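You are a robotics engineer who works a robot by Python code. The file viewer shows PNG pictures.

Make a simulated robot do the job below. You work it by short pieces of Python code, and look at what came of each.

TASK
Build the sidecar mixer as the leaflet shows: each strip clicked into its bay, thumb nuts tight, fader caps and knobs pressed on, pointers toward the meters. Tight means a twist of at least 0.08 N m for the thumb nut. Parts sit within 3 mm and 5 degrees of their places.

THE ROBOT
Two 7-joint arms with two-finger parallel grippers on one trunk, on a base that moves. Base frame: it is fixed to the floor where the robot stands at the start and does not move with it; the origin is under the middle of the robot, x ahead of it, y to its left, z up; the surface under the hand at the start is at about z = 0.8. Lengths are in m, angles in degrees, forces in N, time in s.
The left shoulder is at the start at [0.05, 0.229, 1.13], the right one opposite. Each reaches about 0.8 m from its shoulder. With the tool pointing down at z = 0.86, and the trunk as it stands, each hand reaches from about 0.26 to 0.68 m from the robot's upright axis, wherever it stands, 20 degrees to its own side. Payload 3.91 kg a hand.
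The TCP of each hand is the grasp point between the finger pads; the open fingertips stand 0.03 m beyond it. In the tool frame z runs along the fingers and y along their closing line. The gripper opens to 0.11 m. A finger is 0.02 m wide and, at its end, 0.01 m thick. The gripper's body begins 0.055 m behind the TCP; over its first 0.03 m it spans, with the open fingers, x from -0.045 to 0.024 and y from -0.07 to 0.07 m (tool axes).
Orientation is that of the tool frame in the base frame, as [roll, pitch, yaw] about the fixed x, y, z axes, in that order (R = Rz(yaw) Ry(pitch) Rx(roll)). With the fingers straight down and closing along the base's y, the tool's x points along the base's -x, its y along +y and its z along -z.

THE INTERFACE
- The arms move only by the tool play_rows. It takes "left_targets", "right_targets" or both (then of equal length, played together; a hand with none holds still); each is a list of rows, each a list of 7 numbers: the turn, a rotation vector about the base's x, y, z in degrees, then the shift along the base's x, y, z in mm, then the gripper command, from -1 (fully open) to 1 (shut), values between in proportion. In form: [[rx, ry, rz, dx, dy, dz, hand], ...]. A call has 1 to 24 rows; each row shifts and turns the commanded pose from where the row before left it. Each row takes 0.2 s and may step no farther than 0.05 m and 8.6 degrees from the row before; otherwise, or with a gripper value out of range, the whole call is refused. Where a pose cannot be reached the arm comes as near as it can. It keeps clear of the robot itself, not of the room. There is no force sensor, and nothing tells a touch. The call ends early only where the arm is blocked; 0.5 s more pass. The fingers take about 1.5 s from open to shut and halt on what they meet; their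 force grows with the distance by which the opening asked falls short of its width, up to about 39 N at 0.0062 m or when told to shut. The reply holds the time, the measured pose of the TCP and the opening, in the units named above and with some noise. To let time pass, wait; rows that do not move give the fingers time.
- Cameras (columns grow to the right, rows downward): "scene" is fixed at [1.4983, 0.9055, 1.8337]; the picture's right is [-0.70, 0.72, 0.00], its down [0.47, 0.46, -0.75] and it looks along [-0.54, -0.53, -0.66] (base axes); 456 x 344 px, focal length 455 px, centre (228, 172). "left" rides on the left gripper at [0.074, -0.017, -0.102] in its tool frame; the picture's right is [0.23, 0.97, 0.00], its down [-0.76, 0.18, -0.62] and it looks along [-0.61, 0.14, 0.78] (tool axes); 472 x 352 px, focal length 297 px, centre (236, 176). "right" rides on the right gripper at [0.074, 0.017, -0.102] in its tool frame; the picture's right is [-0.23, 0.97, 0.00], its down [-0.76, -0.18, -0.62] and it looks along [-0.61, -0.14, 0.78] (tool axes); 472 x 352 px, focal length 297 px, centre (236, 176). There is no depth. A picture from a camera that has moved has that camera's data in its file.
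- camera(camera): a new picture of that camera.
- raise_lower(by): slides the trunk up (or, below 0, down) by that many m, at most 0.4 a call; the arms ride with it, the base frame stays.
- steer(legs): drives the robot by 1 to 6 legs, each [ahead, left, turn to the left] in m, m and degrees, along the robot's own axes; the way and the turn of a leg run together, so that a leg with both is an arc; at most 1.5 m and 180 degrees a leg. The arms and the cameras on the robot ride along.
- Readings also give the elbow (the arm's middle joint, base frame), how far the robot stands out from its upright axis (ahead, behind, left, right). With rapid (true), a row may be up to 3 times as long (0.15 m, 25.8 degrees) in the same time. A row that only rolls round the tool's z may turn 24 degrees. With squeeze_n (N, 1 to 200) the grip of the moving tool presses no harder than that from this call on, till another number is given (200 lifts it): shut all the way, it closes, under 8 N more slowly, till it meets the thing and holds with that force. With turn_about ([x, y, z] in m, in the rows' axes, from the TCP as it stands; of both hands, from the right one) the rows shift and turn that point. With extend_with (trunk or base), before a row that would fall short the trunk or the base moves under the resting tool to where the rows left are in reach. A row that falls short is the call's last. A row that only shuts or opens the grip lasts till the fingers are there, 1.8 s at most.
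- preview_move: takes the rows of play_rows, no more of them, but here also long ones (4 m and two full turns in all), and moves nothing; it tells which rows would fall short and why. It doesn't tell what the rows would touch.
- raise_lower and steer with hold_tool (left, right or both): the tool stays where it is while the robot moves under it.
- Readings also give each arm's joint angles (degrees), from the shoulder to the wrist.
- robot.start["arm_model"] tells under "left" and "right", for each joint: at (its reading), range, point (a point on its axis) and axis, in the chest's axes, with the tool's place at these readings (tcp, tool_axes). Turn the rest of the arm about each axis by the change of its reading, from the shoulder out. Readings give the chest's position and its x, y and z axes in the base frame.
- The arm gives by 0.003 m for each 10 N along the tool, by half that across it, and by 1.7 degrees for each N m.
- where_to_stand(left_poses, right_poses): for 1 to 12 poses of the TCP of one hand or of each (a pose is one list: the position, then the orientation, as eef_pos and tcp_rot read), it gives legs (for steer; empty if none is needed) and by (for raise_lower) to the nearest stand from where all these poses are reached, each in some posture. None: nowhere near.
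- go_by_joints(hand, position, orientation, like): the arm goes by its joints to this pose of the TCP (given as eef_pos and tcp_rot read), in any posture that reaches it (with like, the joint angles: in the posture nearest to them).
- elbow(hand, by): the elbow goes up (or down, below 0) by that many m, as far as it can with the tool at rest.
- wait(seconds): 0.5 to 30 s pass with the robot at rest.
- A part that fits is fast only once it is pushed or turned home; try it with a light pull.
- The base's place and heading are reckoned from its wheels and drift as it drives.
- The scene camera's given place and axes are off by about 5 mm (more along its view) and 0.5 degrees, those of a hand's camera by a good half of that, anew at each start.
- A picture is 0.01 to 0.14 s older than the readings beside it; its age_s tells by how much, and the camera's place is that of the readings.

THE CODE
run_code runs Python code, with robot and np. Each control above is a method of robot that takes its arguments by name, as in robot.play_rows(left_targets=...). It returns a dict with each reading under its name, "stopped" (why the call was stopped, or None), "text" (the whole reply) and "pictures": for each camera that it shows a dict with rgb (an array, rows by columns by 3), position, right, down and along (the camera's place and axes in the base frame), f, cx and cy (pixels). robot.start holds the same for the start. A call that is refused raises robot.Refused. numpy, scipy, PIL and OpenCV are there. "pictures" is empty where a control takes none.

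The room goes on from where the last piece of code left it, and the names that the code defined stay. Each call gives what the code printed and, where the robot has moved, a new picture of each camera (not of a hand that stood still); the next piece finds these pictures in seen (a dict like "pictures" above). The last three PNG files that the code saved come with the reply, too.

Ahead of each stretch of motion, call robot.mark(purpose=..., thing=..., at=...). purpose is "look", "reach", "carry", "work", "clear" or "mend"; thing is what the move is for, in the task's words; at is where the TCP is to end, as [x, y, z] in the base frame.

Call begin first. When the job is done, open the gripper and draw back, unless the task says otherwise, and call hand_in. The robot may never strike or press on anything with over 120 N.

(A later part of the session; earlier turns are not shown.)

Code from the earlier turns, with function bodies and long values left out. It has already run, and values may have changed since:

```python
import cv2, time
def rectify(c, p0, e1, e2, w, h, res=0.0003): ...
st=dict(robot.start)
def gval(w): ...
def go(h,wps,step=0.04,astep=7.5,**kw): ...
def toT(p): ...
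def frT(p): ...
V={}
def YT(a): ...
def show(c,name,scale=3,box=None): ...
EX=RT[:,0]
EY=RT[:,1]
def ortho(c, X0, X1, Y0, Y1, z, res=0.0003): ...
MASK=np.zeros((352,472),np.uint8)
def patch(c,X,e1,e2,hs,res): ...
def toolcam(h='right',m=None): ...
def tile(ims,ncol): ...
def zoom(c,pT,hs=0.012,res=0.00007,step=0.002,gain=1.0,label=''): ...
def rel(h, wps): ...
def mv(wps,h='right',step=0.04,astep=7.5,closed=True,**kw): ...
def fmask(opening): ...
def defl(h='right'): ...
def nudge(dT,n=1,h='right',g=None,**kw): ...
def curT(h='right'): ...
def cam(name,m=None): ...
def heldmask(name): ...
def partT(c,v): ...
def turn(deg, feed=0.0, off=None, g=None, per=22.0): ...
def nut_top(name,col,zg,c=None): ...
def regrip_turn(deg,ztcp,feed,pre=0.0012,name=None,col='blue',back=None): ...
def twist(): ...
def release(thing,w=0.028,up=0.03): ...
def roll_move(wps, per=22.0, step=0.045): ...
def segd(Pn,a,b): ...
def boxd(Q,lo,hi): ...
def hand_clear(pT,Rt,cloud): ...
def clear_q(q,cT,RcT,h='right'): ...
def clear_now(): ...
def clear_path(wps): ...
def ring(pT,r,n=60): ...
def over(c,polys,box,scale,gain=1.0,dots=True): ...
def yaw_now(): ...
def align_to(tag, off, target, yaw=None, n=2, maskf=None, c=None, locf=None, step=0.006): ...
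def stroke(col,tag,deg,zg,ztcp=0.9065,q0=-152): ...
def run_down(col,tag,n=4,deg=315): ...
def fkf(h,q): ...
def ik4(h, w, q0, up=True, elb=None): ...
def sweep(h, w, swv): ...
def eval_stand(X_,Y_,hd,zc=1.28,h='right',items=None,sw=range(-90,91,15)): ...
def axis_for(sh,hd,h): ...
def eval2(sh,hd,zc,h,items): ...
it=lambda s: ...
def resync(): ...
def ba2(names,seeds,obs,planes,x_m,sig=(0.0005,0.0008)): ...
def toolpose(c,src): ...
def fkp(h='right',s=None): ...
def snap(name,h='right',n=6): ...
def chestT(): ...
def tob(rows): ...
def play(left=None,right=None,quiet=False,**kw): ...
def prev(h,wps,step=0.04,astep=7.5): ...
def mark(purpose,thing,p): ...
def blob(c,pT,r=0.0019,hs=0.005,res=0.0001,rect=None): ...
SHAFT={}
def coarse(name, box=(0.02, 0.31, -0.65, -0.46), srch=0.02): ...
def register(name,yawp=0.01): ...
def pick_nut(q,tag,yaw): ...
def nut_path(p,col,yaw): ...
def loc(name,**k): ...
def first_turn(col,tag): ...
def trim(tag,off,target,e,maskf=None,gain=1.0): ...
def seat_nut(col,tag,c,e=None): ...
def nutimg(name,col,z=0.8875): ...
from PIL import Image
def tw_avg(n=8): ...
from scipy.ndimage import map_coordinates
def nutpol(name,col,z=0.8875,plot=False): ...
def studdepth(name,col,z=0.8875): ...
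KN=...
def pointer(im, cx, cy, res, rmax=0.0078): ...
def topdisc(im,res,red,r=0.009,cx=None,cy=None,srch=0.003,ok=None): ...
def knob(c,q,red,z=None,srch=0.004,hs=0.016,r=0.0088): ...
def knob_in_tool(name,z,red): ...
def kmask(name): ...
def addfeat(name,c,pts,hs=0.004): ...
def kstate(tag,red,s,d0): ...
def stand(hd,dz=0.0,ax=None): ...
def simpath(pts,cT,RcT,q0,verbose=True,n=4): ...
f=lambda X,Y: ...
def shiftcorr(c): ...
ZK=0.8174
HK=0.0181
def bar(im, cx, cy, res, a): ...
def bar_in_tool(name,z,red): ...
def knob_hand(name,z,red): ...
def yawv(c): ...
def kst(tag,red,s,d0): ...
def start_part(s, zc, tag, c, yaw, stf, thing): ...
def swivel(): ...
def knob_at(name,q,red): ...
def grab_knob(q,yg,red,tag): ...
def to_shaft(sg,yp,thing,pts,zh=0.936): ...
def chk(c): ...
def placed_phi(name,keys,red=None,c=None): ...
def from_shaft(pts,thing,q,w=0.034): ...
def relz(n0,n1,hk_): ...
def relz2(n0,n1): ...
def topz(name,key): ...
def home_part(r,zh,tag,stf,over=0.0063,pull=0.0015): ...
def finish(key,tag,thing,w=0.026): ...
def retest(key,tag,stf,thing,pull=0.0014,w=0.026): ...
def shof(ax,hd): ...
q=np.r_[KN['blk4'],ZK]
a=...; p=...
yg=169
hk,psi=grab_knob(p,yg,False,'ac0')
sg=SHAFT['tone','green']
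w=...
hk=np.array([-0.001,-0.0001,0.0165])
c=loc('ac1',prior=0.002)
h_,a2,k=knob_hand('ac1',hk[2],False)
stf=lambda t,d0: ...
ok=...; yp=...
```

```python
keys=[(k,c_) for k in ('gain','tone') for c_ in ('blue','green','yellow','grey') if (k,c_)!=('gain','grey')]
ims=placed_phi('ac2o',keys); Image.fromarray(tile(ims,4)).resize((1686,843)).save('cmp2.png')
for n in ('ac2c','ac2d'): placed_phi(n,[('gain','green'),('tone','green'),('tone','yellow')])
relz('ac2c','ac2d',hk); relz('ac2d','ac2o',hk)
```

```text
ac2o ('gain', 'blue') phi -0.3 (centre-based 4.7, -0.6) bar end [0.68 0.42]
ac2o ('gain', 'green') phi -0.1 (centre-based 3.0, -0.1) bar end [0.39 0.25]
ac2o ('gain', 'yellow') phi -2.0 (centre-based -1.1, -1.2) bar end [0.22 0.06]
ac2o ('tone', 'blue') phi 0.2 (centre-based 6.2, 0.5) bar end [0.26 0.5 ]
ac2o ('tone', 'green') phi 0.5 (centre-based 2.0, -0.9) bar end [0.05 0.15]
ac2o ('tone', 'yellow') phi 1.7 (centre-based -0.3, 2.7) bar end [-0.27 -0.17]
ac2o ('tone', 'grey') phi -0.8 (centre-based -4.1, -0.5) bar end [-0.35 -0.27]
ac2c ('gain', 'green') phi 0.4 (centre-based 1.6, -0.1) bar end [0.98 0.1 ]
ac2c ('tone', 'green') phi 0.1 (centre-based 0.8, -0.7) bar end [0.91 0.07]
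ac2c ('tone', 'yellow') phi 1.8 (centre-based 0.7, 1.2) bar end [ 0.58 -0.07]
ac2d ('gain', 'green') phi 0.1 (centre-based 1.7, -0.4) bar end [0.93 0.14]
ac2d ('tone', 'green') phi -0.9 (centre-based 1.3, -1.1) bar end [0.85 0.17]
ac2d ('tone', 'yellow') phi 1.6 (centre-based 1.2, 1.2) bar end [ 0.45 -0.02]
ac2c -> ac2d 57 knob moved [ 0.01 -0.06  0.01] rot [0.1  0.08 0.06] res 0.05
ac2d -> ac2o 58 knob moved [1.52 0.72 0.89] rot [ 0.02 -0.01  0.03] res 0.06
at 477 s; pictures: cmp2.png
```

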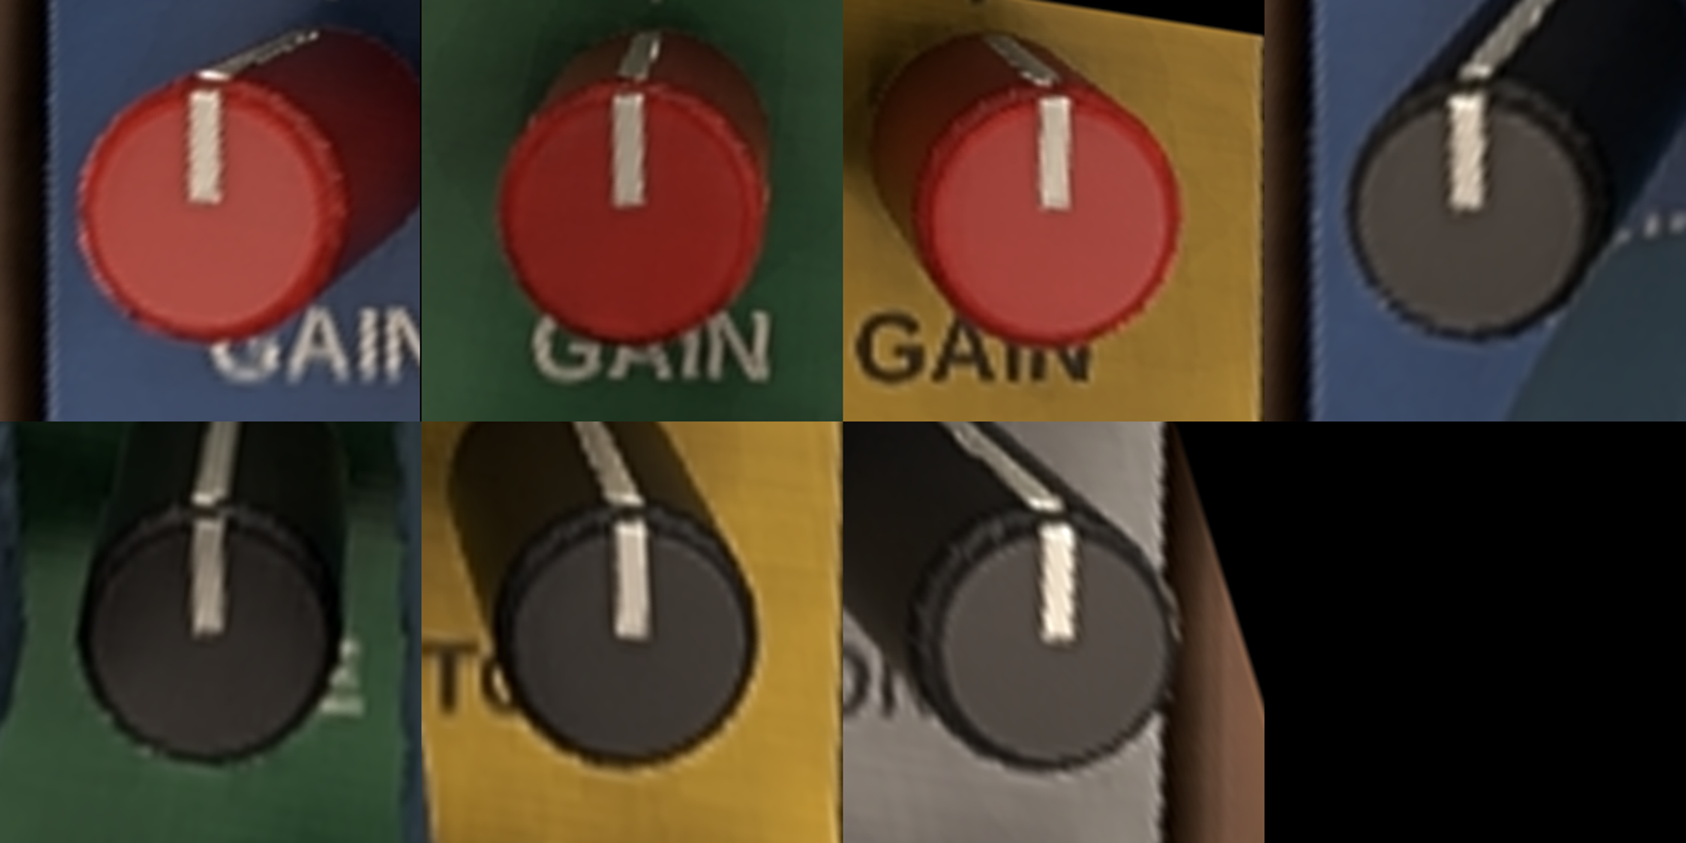

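```python
ZC=0.813
ims=[]
for k,n in [('cap0','o0'),('cap0','l1'),('cap0','s3'),('cap0','ac2o'),('cap1','m4'),('cap1','s1'),('cap2','m4'),('cap3','z0g')]:
    c=loc(n,verbose=False,srch=0.005,prior=0.004) if n not in ('m4','z0g') else cam(n)
    ims.append(zoom(c,(*KN[k],ZC),hs=0.022,res=0.0001,step=0.004,gain=1.0,label=k+n))
Image.fromarray(tile(ims,4)).save('cmp2.png')
```

```text
at 477 s; pictures: cmp2.png
```

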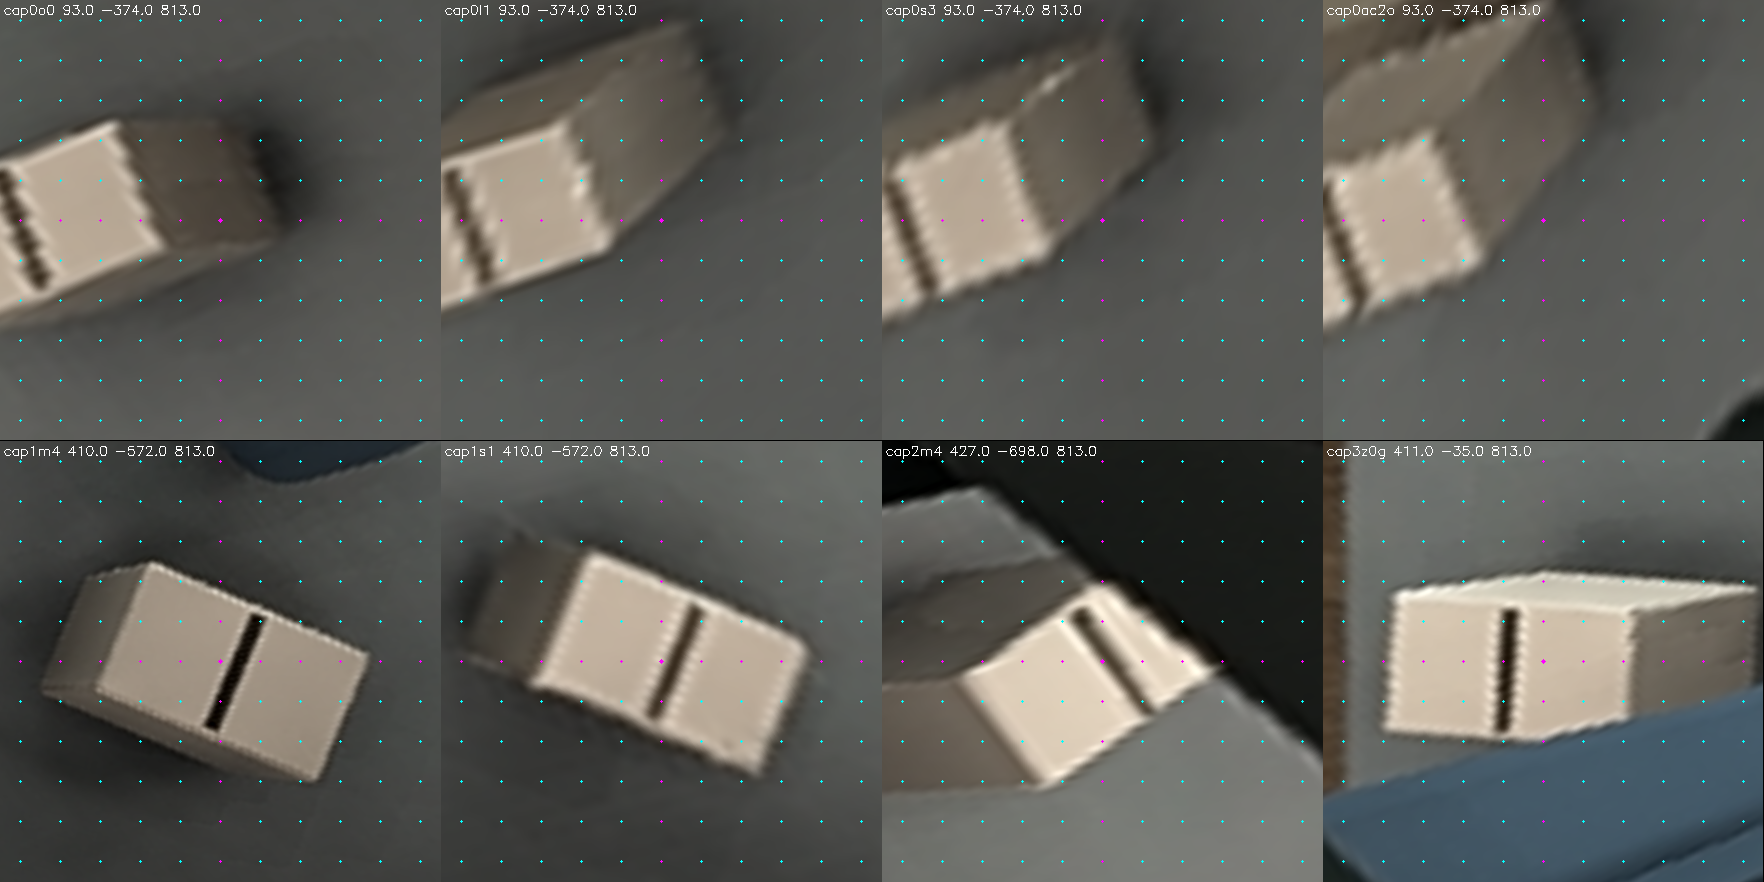

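```python
def capline(im,cx,cy,res,a,half=0.0045,srch=0.004):
    # black line across the cap; a: direction of the line, ccw from up. Gives a point on it and its direction
    g=im.astype(np.float32).mean(2); a=np.radians(a)
    for it,sr in enumerate((srch,0.0022,0.0022)):
        d=np.array([np.cos(a),np.sin(a)]); n=np.array([-d[1],d[0]])
        S,T_=np.meshgrid(np.arange(-half,half+1e-6,0.0001),np.arange(-sr,sr+1e-6,0.0001),indexing='ij')
        P_=map_coordinates(g,[cy-(S*d[0]+T_*n[0])/res,cx-(S*d[1]+T_*n[1])/res],order=1); tt=[]
        for i in range(len(S)):
            pr=P_[i]; w=np.clip((np.percentile(pr,75)-pr)/(np.percentile(pr,75)-pr.min()+1e-6)-0.35,0,0.5); tt.append((w*T_[i]).sum()/(w.sum()+1e-9))
        k,b=np.polyfit(S[:,0],tt,1); cx-=b*n[1]/res; cy-=b*n[0]/res; a+=np.arctan(k)
    d=np.array([np.cos(a),np.sin(a)]); n=np.array([-d[1],d[0]]); s=np.arange(-0.010,0.01001,0.0001)
    pr=lambda t: map_coordinates(g,[cy-(s*d[0]+t*n[0])/res,cx-(s*d[1]+t*n[1])/res],order=1)
    dk=np.clip(1-pr(0)/((pr(0.0022)+pr(-0.0022))/2+1e-6),0,1); on=dk>0.5*np.median(dk[80:120]); i0=i1=100
    while i0>0 and on[i0-1]: i0-=1
    while i1<200 and on[i1+1]: i1+=1
    m=(s[i0]+s[i1])/2
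    return cx-m*d[1]/res,cy-m*d[0]/res,np.degrees(a),s[i1]-s[i0]
def cap_at(c,q,a,z=None,label=''):
    z=ZC if z is None else z; hs=0.02; im=ortho(c,q[0]-hs,q[0]+hs,q[1]-hs,q[1]+hs,z,0.0001); x,y,a,L=capline(im,200,200,0.0001,a,half=0.0035); x,y,a,L=capline(im,x,y,0.0001,a,srch=0.0025)
    p=np.array([q[0]+hs-y*1e-4,q[1]+hs-x*1e-4,z]); v=im.copy(); d=np.array([np.cos(np.radians(a)),np.sin(np.radians(a))]); n=np.array([-d[1],d[0]])
    cv2.polylines(v,[np.array([[x-(i*70*d[1]+j*120*n[1]),y-(i*70*d[0]+j*120*n[0])] for i,j in((1,1),(1,-1),(-1,-1),(-1,1))]).round().astype(np.int32)],True,(0,255,0),1)
    print(label,'cap',np.round(p*1000,1),'line %.1f len %.1f'%(a,L*1000)); return p,a,v
KN['cap0']=(0.092,-0.3545); KN['cap1']=(0.409,-0.5735); KN['cap2']=(0.427,-0.699); KN['cap3']=(0.410,-0.0315); LINE={'cap0':18,'cap1':-23,'cap2':35,'cap3':-3}
ims=[]
for k,n in [('cap0','o0'),('cap0','l1'),('cap0','s3'),('cap0','aa1'),('cap1','m4'),('cap1','s1'),('cap2','m2'),('cap3','z0g')]:
    c=loc(n,verbose=False,srch=0.005,prior=0.004) if n not in ('m4','z0g','m2') else cam(n)
    try: ims.append(cap_at(c,KN[k],LINE[k],label=k+' '+n)[2])
    except Exception as e: print(k,n,e)
Image.fromarray(tile(ims,4)).save('cmp2.png')
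q=np.r_[KN['cap0'],ZC]; yg=289
w=from_shaft([((0.20,-0.535,0.96),195),((0.125,-0.51,0.955),240),((0.09,-0.40,0.935),280),((q[0]-0.002,q[1],0.885),yg)],'fader cap',q,w=0.028)
cT,RcT=chestT(); simpath([((q[0]-0.002,q[1],0.885),yg),((q[0],q[1],0.8325),yg)],cT,RcT,[30,70,-58,135,-120,88,-15])
for x in w: x['astep']=8.4
print(prev('right',rel('right',w)))
```

```text
cap0 o0 cap [  92.1 -354.   813. ] line 20.4 len 12.6
cap0 l1 cap [  92.2 -354.8  813. ] line 21.1 len 12.3
cap0 s3 cap [  91.5 -354.7  813. ] line 20.7 len 13.6
cap0 aa1 cap [  91.9 -354.6  813. ] line 20.6 len 12.8
cap1 m4 cap [ 408.9 -573.4  813. ] line -23.1 len 12.2
cap1 s1 cap [ 409.8 -573.4  813. ] line -22.8 len 12.0
cap2 m2 cap [ 428.1 -698.5  813. ] line 35.8 len 12.2
cap3 z0g cap [410.  -31.3 813. ] line -3.5 len 12.2
[ 0.232 -0.533  0.912] -175.7 [ 26  95 -57 106 -94  59  38] e0.00 body 49 brid 69 elb [ 0.03 -0.69  1.26]
[ 0.232 -0.533  0.94 ] -175.7 [ 28  98 -55 108 -92  62  37] e0.00 body 49 elb [ 0.02 -0.69  1.27]
[ 0.2   -0.535  0.96 ] -165.0 [ 28 105 -58 116 -90  59  29] e0.00 body 50 elb [ 0.   -0.7   1.31]
[ 0.125 -0.51   0.955] -120.0 [ 26 112 -63 132 -99  51  -2] e0.00 cam 49 elb [-0.01 -0.7   1.34]
[ 0.09  -0.4    0.935] -80.0 [  26   88  -56  140 -116   73  -16] e0.00 body 69 fing 50 elb [ 0.04 -0.68  1.22]
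[ 0.09  -0.354  0.885] -71.0 [  26   72  -61  133 -125   79  -21] e0.00 body 48 fing 28 elb [ 0.06 -0.65  1.14]
[ 0.09  -0.354  0.885] 289 [  26   72  -61  133 -125   79  -21] e0.00 body 48 fing 28 elb [ 0.06 -0.65  1.14]
[ 0.092 -0.354  0.832] 289 [  22   67  -64  125 -132   73  -22] e0.00 body 20 moto 47 wris 59 fing 1 elb [ 0.06 -0.64  1.12]
18 every row is in reach
True
at 477 s; pictures: scene, cmp2.png
```

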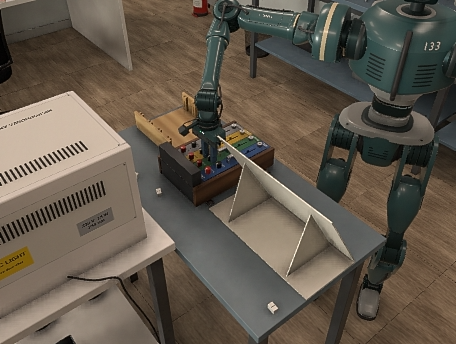

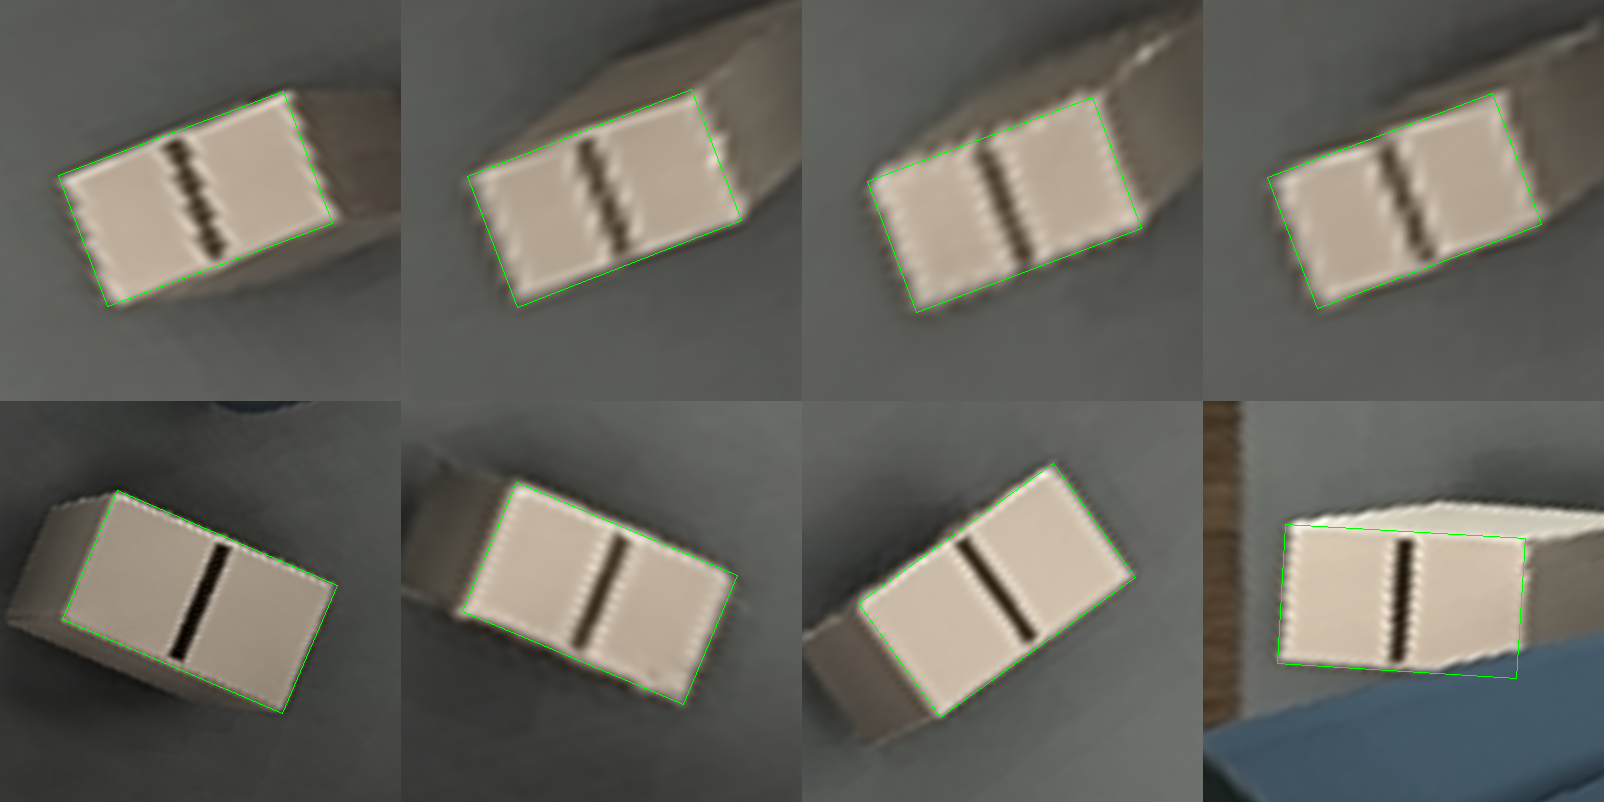

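```python
yg=290.7; w[-1]['R']=YT(yg); w[2]['g']=gval(0.026); w[-1]['p']=frT((q[0],q[1],0.87)); mv(w); clear_now()
snap('ad0h'); c=cam('ad0h'); p,a,v=cap_at(c,q,20.7)
ims=[v]+[zoom(c,(p[0],p[1],z),hs=0.02,res=0.0001,step=0.002) for z in (0.7993,)]
Image.fromarray(tile(ims,2)).resize((1604,802)).save('cmp2.png'); print(toT(c['position']))
```

```text
T mm [  90.3 -353.9  869.2] yaw -68.98 tiltY 0.03 tiltX -0.08 open 25.8 q [  23   70  -59  130 -128   78  -24] t 481.3 err [-1.7  0.6 -0.8] 
clear mm {'body': 39, 'motor': 65, 'cam': 95, 'wrist': 78, 'fing': 19, 'fore': 130, 'upper': 272, 'bridge': 191} elbow [ 0.061 -0.643  1.133]
 cap [  92.1 -356.7  813. ] line 20.5 len 12.2
[ 0.0801 -0.2767  0.9688]
at 481 s; pictures: scene, right, cmp2.png
```

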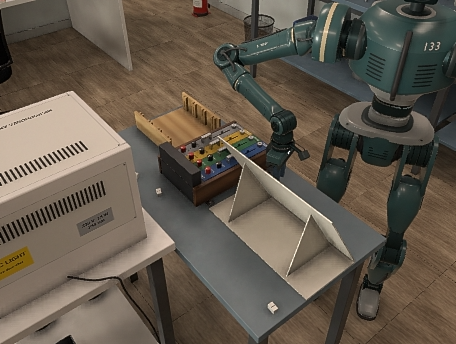

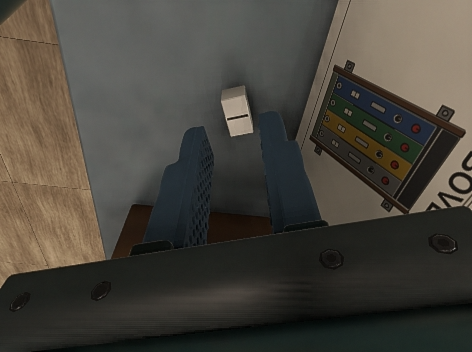

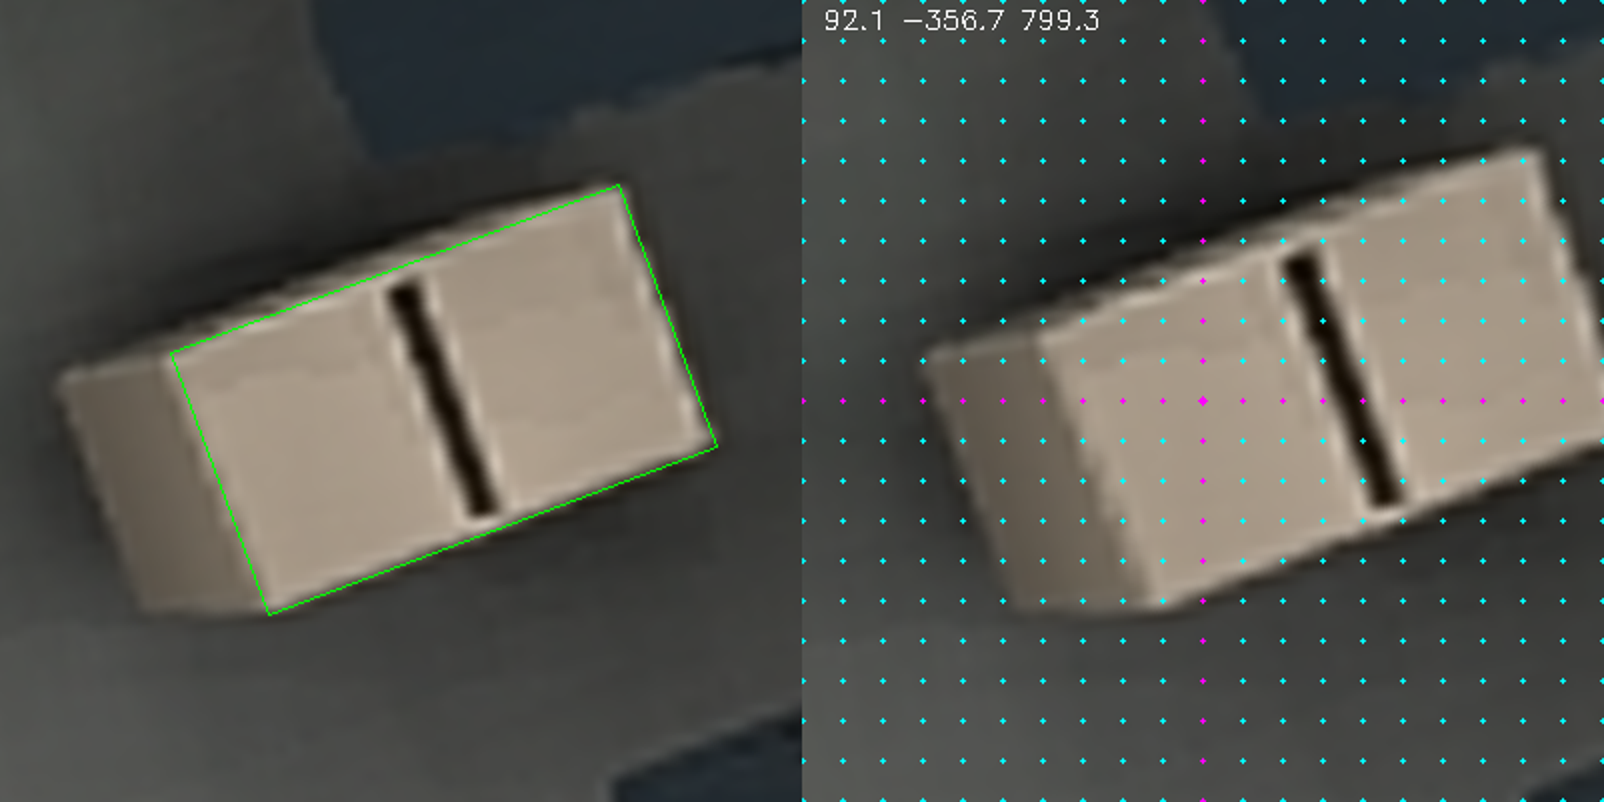

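```python
ZC=0.8133; HC=0.014
def cap_hand(name,z,x0=0.0):
    c=dict(toolcam()); c['rgb']=V[name]['rgb']; c['mask']=np.zeros_like(MASK); res=0.0001; hs=0.02
    im=rectify(c,np.array([hs,-hs,z]),np.array([0,1.,0]),np.array([-1.,0,0]),2*hs,2*hs,res)
    x,y,a,L=capline(im,200,200-x0/res,res,90,half=0.003); x,y,a,L=capline(im,200,y,res,a,half=0.0036,srch=0.0025)
    v=im.copy(); cv2.line(v,(60,int(y)),(340,int(y)),(0,255,0),1); cv2.line(v,(200,0),(200,400),(0,255,255),1)
    return np.array([hs-y*res,0.0,z]),a-90,L,-hs+x*res,v
def grab_cap(q,yg,tag,zt=0.8325):
    mv([dict(p=frT((q[0],q[1],0.846)),R=YT(yg),step=0.016),dict(p=frT((q[0],q[1],zt)),step=0.007)]); z0=curT()[2]
    go('right',[dict(g=1.0,n=1)],quiet=True,squeeze_n=200); snap(tag+'g'); z=(z0+curT()[2])/2-ZC
    h_,a,L,ym,v=cap_hand(tag+'g',z); print('in hand',np.round(h_*1000,2),'skew %.1f len %.1f mid y %.2f'%(a,L*1000,ym*1000),'open',st['right_opening'],'z',round(z0,4),round(curT()[2],4))
    Image.fromarray(v).resize((800,800)).save('cmp2.png'); return h_,a
p,a,v=cap_at(c,q,20.7); hk,sk=grab_cap(p,a+270,'ad0'); clear_now()
```

```text
cap [  92.  -356.5  813.3] line 20.5 len 12.2
T mm [  94.2 -357.2  832.9] yaw -69.60 tiltY -0.06 tiltX 0.03 open 25.8 q [  20   67  -61  125 -132   74  -25] t 482.5 err [ 2.2 -0.7  0.4] 
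in hand [-0.07  0.   19.6 ] skew 0.5 len 12.2 mid y -0.30 open 0.0134 z 0.8329 0.8329
clear mm {'body': 18, 'motor': 45, 'cam': 74, 'wrist': 58, 'fing': 0, 'fore': 110, 'upper': 266, 'bridge': 187} elbow [ 0.057 -0.639  1.119]
at 483 s; pictures: scene, right, cmp2.png
```

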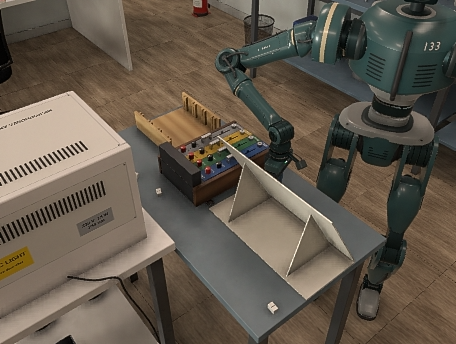

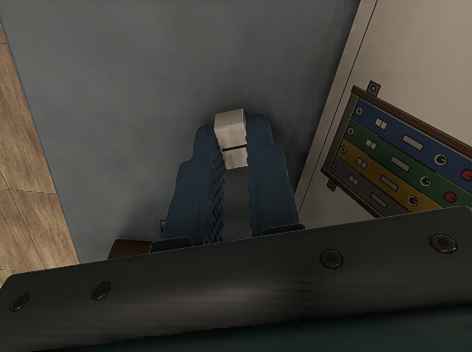

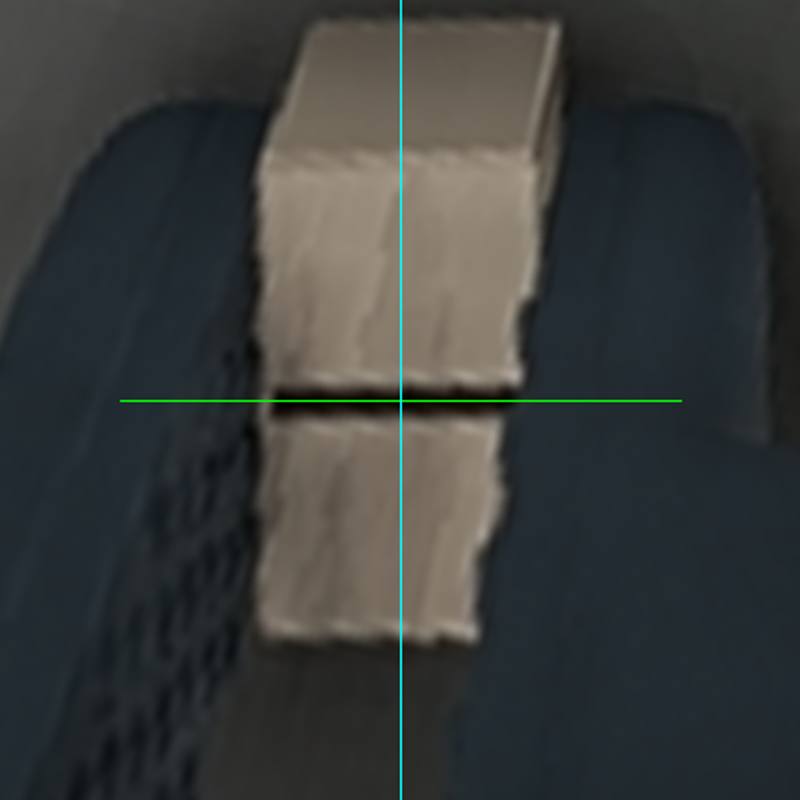

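```python
ims=[]
for col in ('blue','green','yellow','grey'):
    s=SHAFT['lever',col]; L=[]
    for n in ['m0','m1','n1','o1','p0','p1','q3','q41','q43','u1','u21','u22','y6a','y6c','y7o','u4_0a','u5a','q6_3a','o8_3a','n9_3a','o61','s3']:
        try:
            if 'mask' not in V[n]: V[n]['mask']=heldmask(n)
            cc=loc(n,verbose=False)
            if cc['n']<7 or (frT(s)-cc['position'])@cc['along']<0.03: continue
            b=blob(cc,s,rect=(0.004,0.0015))
        except Exception as e: continue
        if b is not None: L.append((n,(b-s)[:2]*1000,cc))
    print(col,s,[(n,np.round(e,1).tolist()) for n,e,_ in L])
    for n,e,cc in L[-3:]: ims.append(zoom(cc,s,hs=0.009,res=0.00006,label=col+n))
Image.fromarray(tile(ims,6)).save('cmp2.png')
```

```text
m1 too few 0
blue [ 0.109  -0.4865  0.8856] [('n9_3a', [0.4, -0.9])]
m1 too few 0
green [ 0.109  -0.5325  0.8856] []
m1 too few 0
yellow [ 0.109  -0.5785  0.8856] []
m1 too few 0
grey [ 0.109  -0.6245  0.8856] []
at 483 s; pictures: cmp2.png
```

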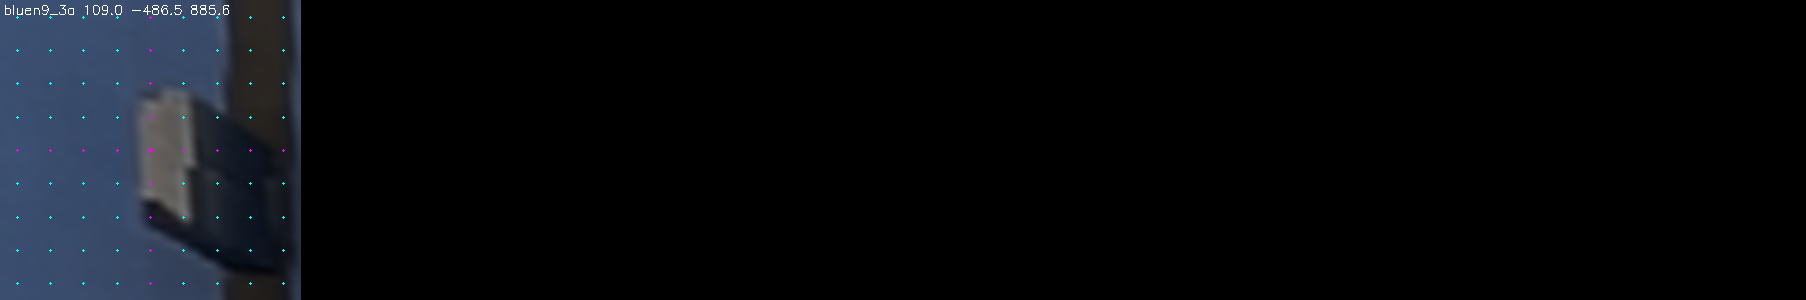

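```python
ims=[]
cands=['p0','q3','q41','u1','u21','u22','y6a','y6c','y7o','u4_0a','u5a','u5c','q6_3a','o8_3a','n9_3a','o61','o63','n5','n4','q5','o7']
CL={}
for n in cands:
    if 'mask' not in V[n]: V[n]['mask']=heldmask(n)
    CL[n]=loc(n,verbose=False)
for col in ('blue','green','yellow','grey'):
    s=SHAFT['lever',col]; L=[]
    for n,cc in CL.items():
        d=(frT(s)-cc['position'])@cc['along']
        if cc['n']>=7 and d>0.03 and patch(cc,frT(s),EX,EY,0.005,0.001)[1].max()==0: L.append((d,n))
    L=sorted(L); L=[L[i] for i in sorted(set(np.linspace(0,min(len(L)-1,9),6).round().astype(int)))]
    row=[zoom(CL[n],s,hs=0.009,res=0.00006,label=n,gain=1.3) for d,n in L]; row+=[np.zeros_like(row[0])]*(6-len(row)); ims+=row
Image.fromarray(tile(ims,6)).save('cmp2.png')
```

```text
at 483 s; pictures: cmp2.png
```

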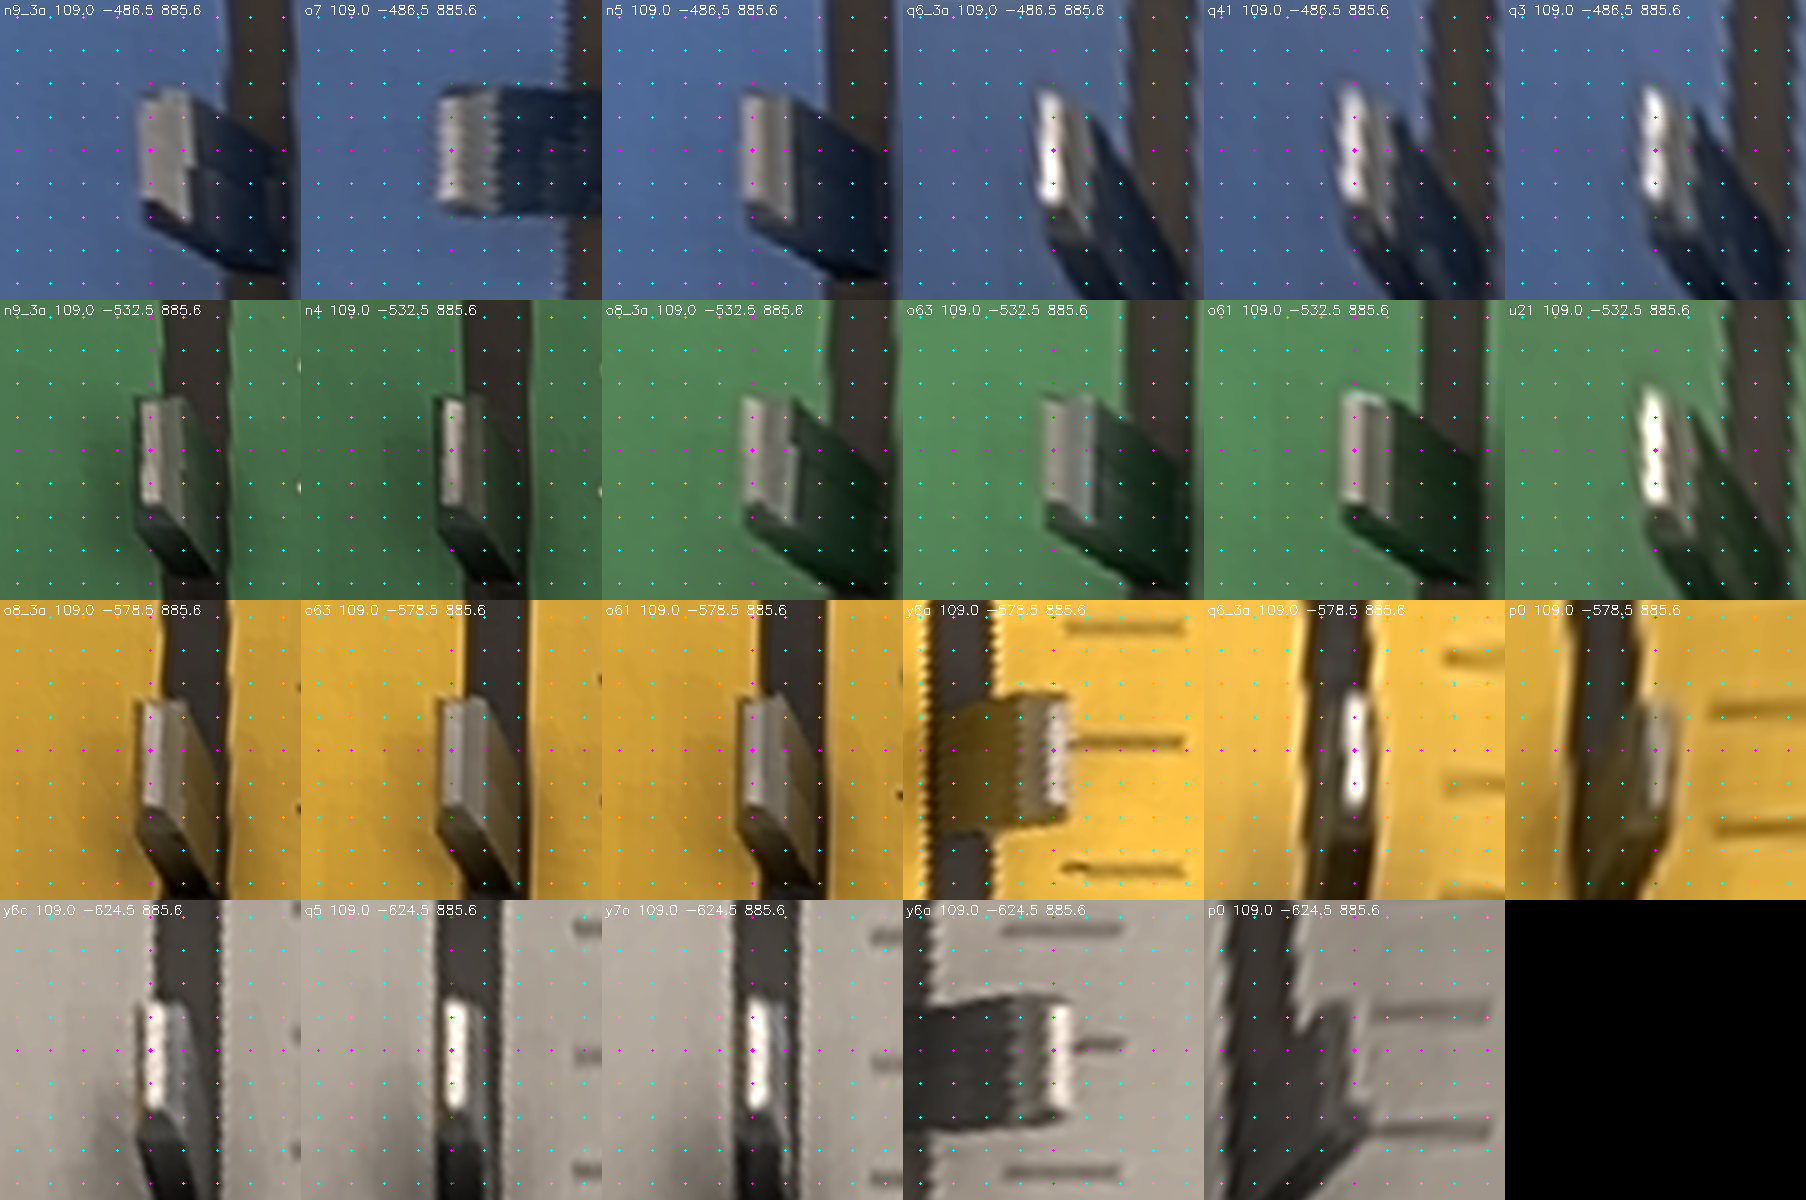

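```python
SHAFT['lever','grey']=np.array([0.1087,-0.6248,0.8856])
def heldmask(name):
    m=fmask(V[name]['st']['right_opening']); cv2.ellipse(m,(233,138),(25,36),0,0,360,255,-1); return m
def cst(tag,s,d0):
    snap(tag); V[tag]['mask']=kmask(tag); c=loc(tag,verbose=False); h_,a,L,ym,v=cap_hand(tag,hk[2],hk[0]); pt=partT(c,hk); df=defl()-d0; sl=np.array([h_[0]-hk[0],0,0])
    print(tag,'n',c['n'],'top z %.1f'%(pt[2]*1000),'off',np.round((pt-s)[:2]*1000,1),'in hand %.2f'%(sl[0]*1000),'skew %.1f'%((yawv(c)+a+90)%180-90),'defl',np.round(df*1000,1),st['stopped'] or '')
    return pt-np.r_[s[:2],0],df,sl
hk=np.array([0.0,-0.00005,0.0196]); sg=SHAFT['lever','grey']; yp=180.0
mark('carry','fader cap',frT((sg[0],sg[1],0.91))); p=curT()
pts=[(tuple(p+[-0.006,0,0.03]),290),((0.082,-0.385,0.925),275),((0.10,-0.5,0.945),228),((0.108,-0.615,0.945),184),((sg[0],sg[1],0.929),yp)]
cT,RcT=chestT(); simpath([(p,290.4)]+pts,cT,RcT,st['right_joint angles'])
w=[dict(p=frT(a),R=YT(y),astep=8.4,step=0.04) for a,y in pts]; w[0]['step']=0.02; w[-1]['step']=0.012
if prev('right',rel('right',w)):
    mv(w); snap('ad1'); V['ad1']['mask']=kmask('ad1'); c=loc('ad1',prior=0.002); print(np.round((partT(c,hk)-sg)*1000,1)); print(cap_hand('ad1',hk[2])[:4])
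    show(V['ad1'],'a.png',3)
```

```text
[ 0.093 -0.356  0.833] 290.4 [  20   67  -61  125 -132   74  -25] e0.00 body 19 moto 45 wris 59 fing 0 elb [ 0.06 -0.64  1.12]
[ 0.087 -0.356  0.863] 290 [  22   70  -60  131 -129   77  -22] e0.00 body 24 moto 51 wris 64 fing 4 elb [ 0.06 -0.64  1.13]
[ 0.082 -0.385  0.925] 275 [  23   82  -54  140 -119   76   -8] e0.00 body 49 fing 28 elb [ 0.05 -0.67  1.2 ]
[ 0.1   -0.5    0.945] 228 [  24  111  -65  137 -106   49   17] e0.00 cam 69 fing 54 elb [-0.01 -0.7   1.33]
[ 0.108 -0.615  0.945] 184 [ 28 122 -80 124 -87  36  28] e0.00  elb [-0.05 -0.69  1.38]
[ 0.109 -0.625  0.929] 180.0 [ 27 120 -82 121 -88  34  31] e0.00  elb [-0.05 -0.69  1.37]
18 every row is in reach
T mm [ 109.6 -627.   928.5] yaw -179.95 tiltY -0.14 tiltX 0.22 open 13.4 q [ 25 120 -81 121 -87  32  30] t 487.1 err [ 0.9 -2.2 -0.5] 
ad1 18 T [ 109.1 -627.   928.9] d [-0.5  0.1  0.4] [-0.04 -0.05  0.07] res px 0.07
[ 0.5 -2.1 23.7]
(array([-0.0001,  0.    ,  0.0196]), np.float64(0.34498920696150037), np.float64(0.011899999999999928), np.float64(-0.0003499878351561486))
at 487 s; pictures: scene, right, a.png
```

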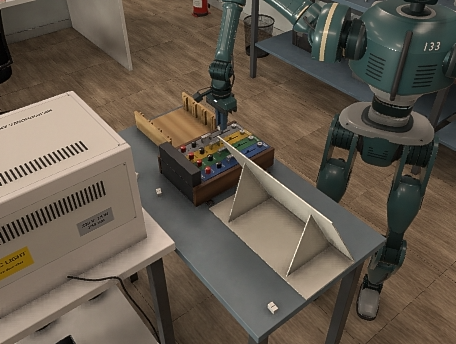

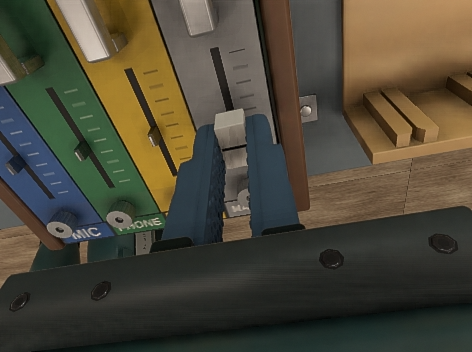

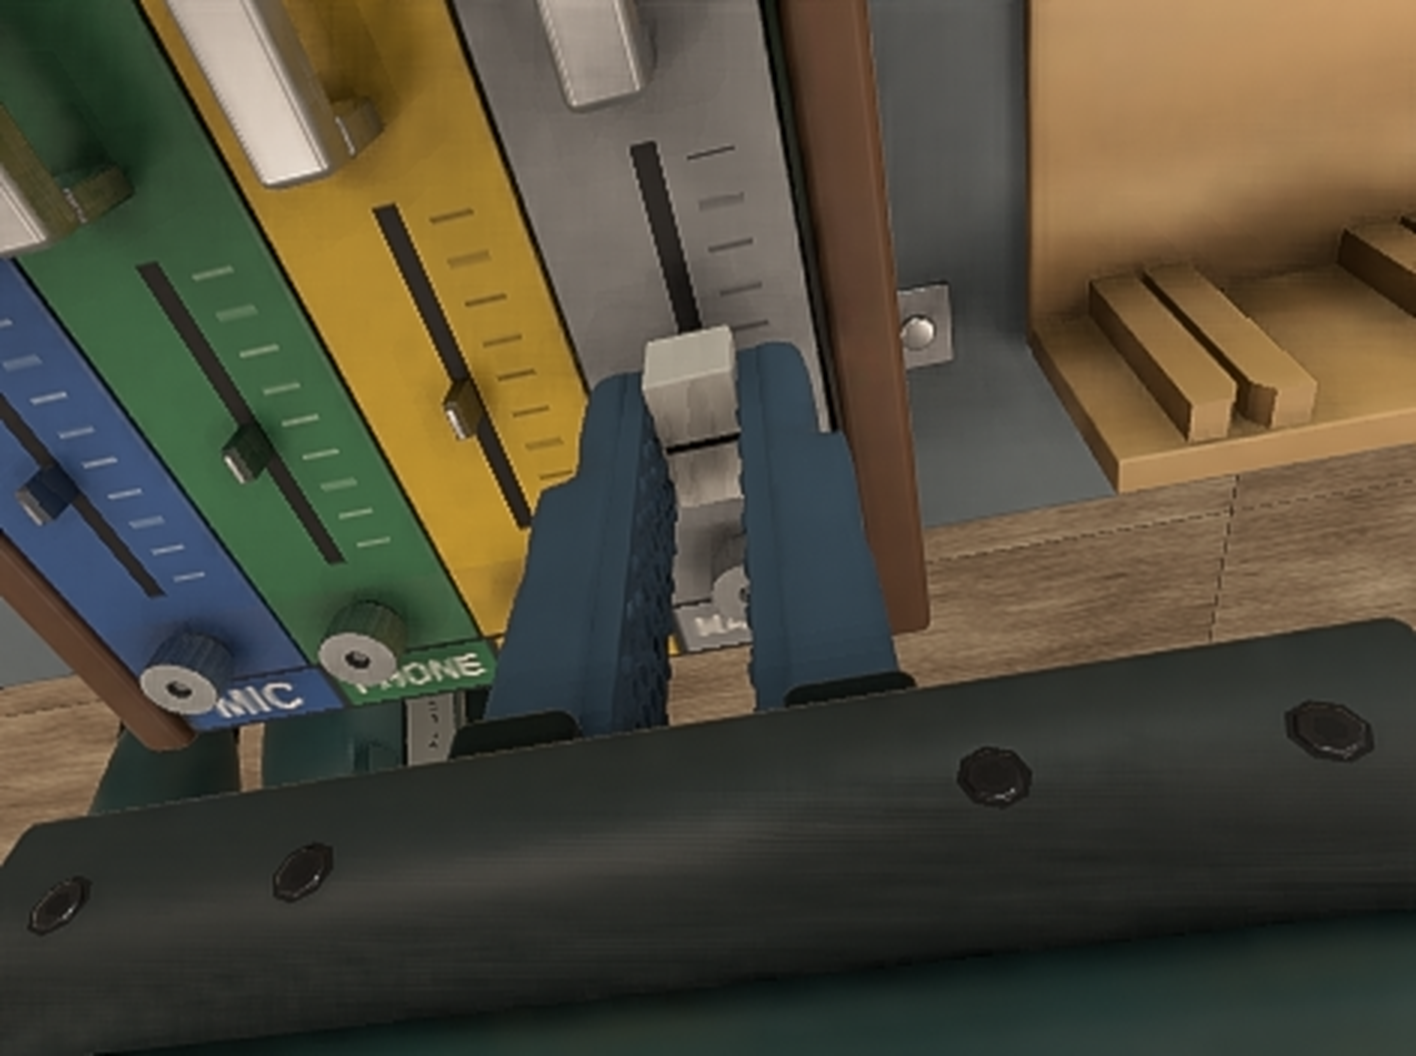

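```python
stf=lambda t,d0: cst(t,sg,d0)
r=start_part(sg,0.8856+HC,'ad2',c,179.8,stf,'fader cap')
if r:
    pt,df,d0=r; zc=pt[2]-df[2]/2; nudge((0,0,0.8842-zc),4); pt,df,sl=stf('ad2c',d0)
```

```text
ad2a n 16 err mm [0.19 0.91 0.2 ] T mm [ 109.7 -624.   921.2] yaw 179.74 tiltY 0.06 tiltX -0.05 open 13.4 q [ 24 119 -81 121 -89  32  32] t 487.9 
  trim 16 [ 0.49 -0.1   0.4 ]
ad2b n 16 top z 896.2 off [-0.3 -0.3] in hand -0.06 skew 0.2 defl [-1.1 -0.4  0.2] 
ad2c n 16 top z 889.3 off [-0.3 -0.2] in hand -0.07 skew 0.2 defl [-1.2  0.4  4.6]
at 490 s; pictures: scene, right
```

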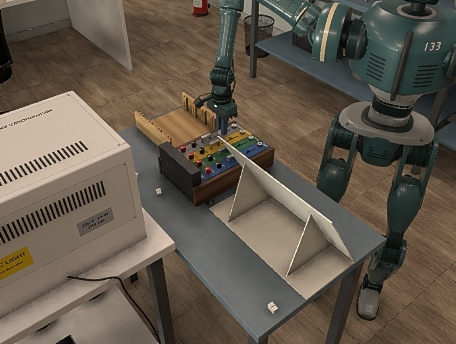

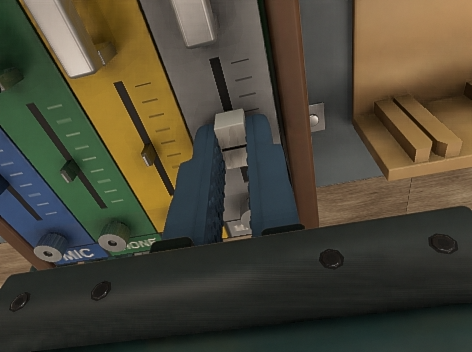

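```python
nudge((0,0,-0.002),1); pt,df,sl=stf('ad2c',d0); z1=pt[2]
nudge((0,0,z1+0.0015-0.8822),5); pt,df,sl=stf('ad2d',d0); print('rise %.2f'%((pt[2]-z1)*1000))
def cap_placed(name,col,c=None):
    c=c or loc(name,verbose=False); s=SHAFT['lever',col]; p,a,v=cap_at(c,s,90,z=0.8893,label=name+' '+col)
    t=(p-toT(c['position'])); t=t[:2]/-t[2]; e=(p-s)[:2]; print('    off',np.round(e*1000,2),'as height %.2f'%(889.3+(e@t)/(t@t)*1000),'tan %.2f'%np.linalg.norm(t),'skew %.1f'%(a-90)); return v
if pt[2]-z1<0.0006:
    finish(('lever','grey'),'ad2','fader cap',w=0.025); cap_placed('ad2o','grey'); cap_placed('ad2d','grey'); cap_placed('ad2c','grey')
```

```text
ad2c n 16 top z 889.3 off [-0.3 -0.3] in hand -0.06 skew 0.1 defl [-1.1  0.6  6.7] 
ad2d n 16 top z 890.0 off [-0.5 -0. ] in hand -0.07 skew 0.2 defl [-1.2 -0.1 -0.6] 
rise 0.77
at 492 s; pictures: scene
```

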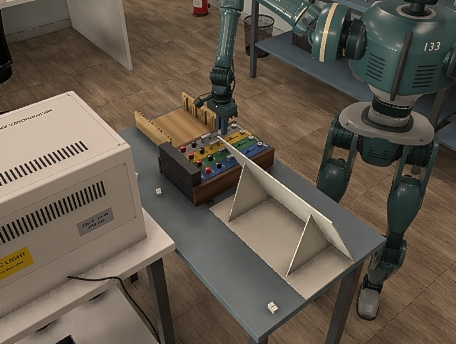

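```python
nudge((0,0,0.0008),2); pt,df,sl=stf('ad2e',d0)
for n in ('ad2c','ad2d','ad2e'): cap_placed(n,'grey')
```

```text
ad2e n 16 top z 890.1 off [-0.5 -0. ] in hand -0.06 skew 0.2 defl [-1.1 -0.3 -1.3] 
ad2c grey cap [ 108.3 -624.7  889.3] line 89.6 len 11.9
    off [-0.35  0.1 ] as height 889.87 tan 0.65 skew -0.4
ad2d grey cap [ 107.7 -624.4  889.3] line 89.7 len 12.0
    off [-1.04  0.4 ] as height 891.00 tan 0.65 skew -0.3
ad2e grey cap [ 107.7 -624.4  889.3] line 89.8 len 12.0
    off [-1.05  0.4 ] as height 891.00 tan 0.65 skew -0.2
at 493 s; pictures: scene
```

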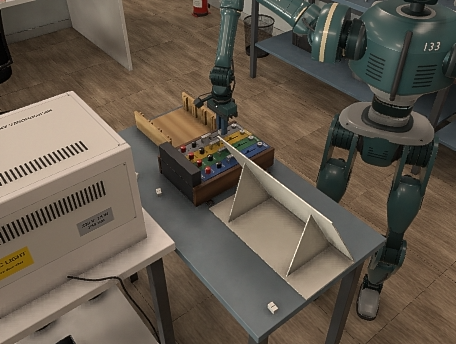

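```python
V['ad2d']=V['ad2e']; finish(('lever','grey'),'ad2','fader cap',w=0.025); v=cap_placed('ad2o','grey'); Image.fromarray(v).resize((800,800)).save('cmp2.png')
```

```text
hand sprang [ 1.06 -1.    1.22]
ad2o grey cap [ 107.6 -624.5  889.3] line 89.6 len 12.4
    off [-1.06  0.25] as height 890.96 tan 0.66 skew -0.4
at 493 s; pictures: scene, right, cmp2.png
```

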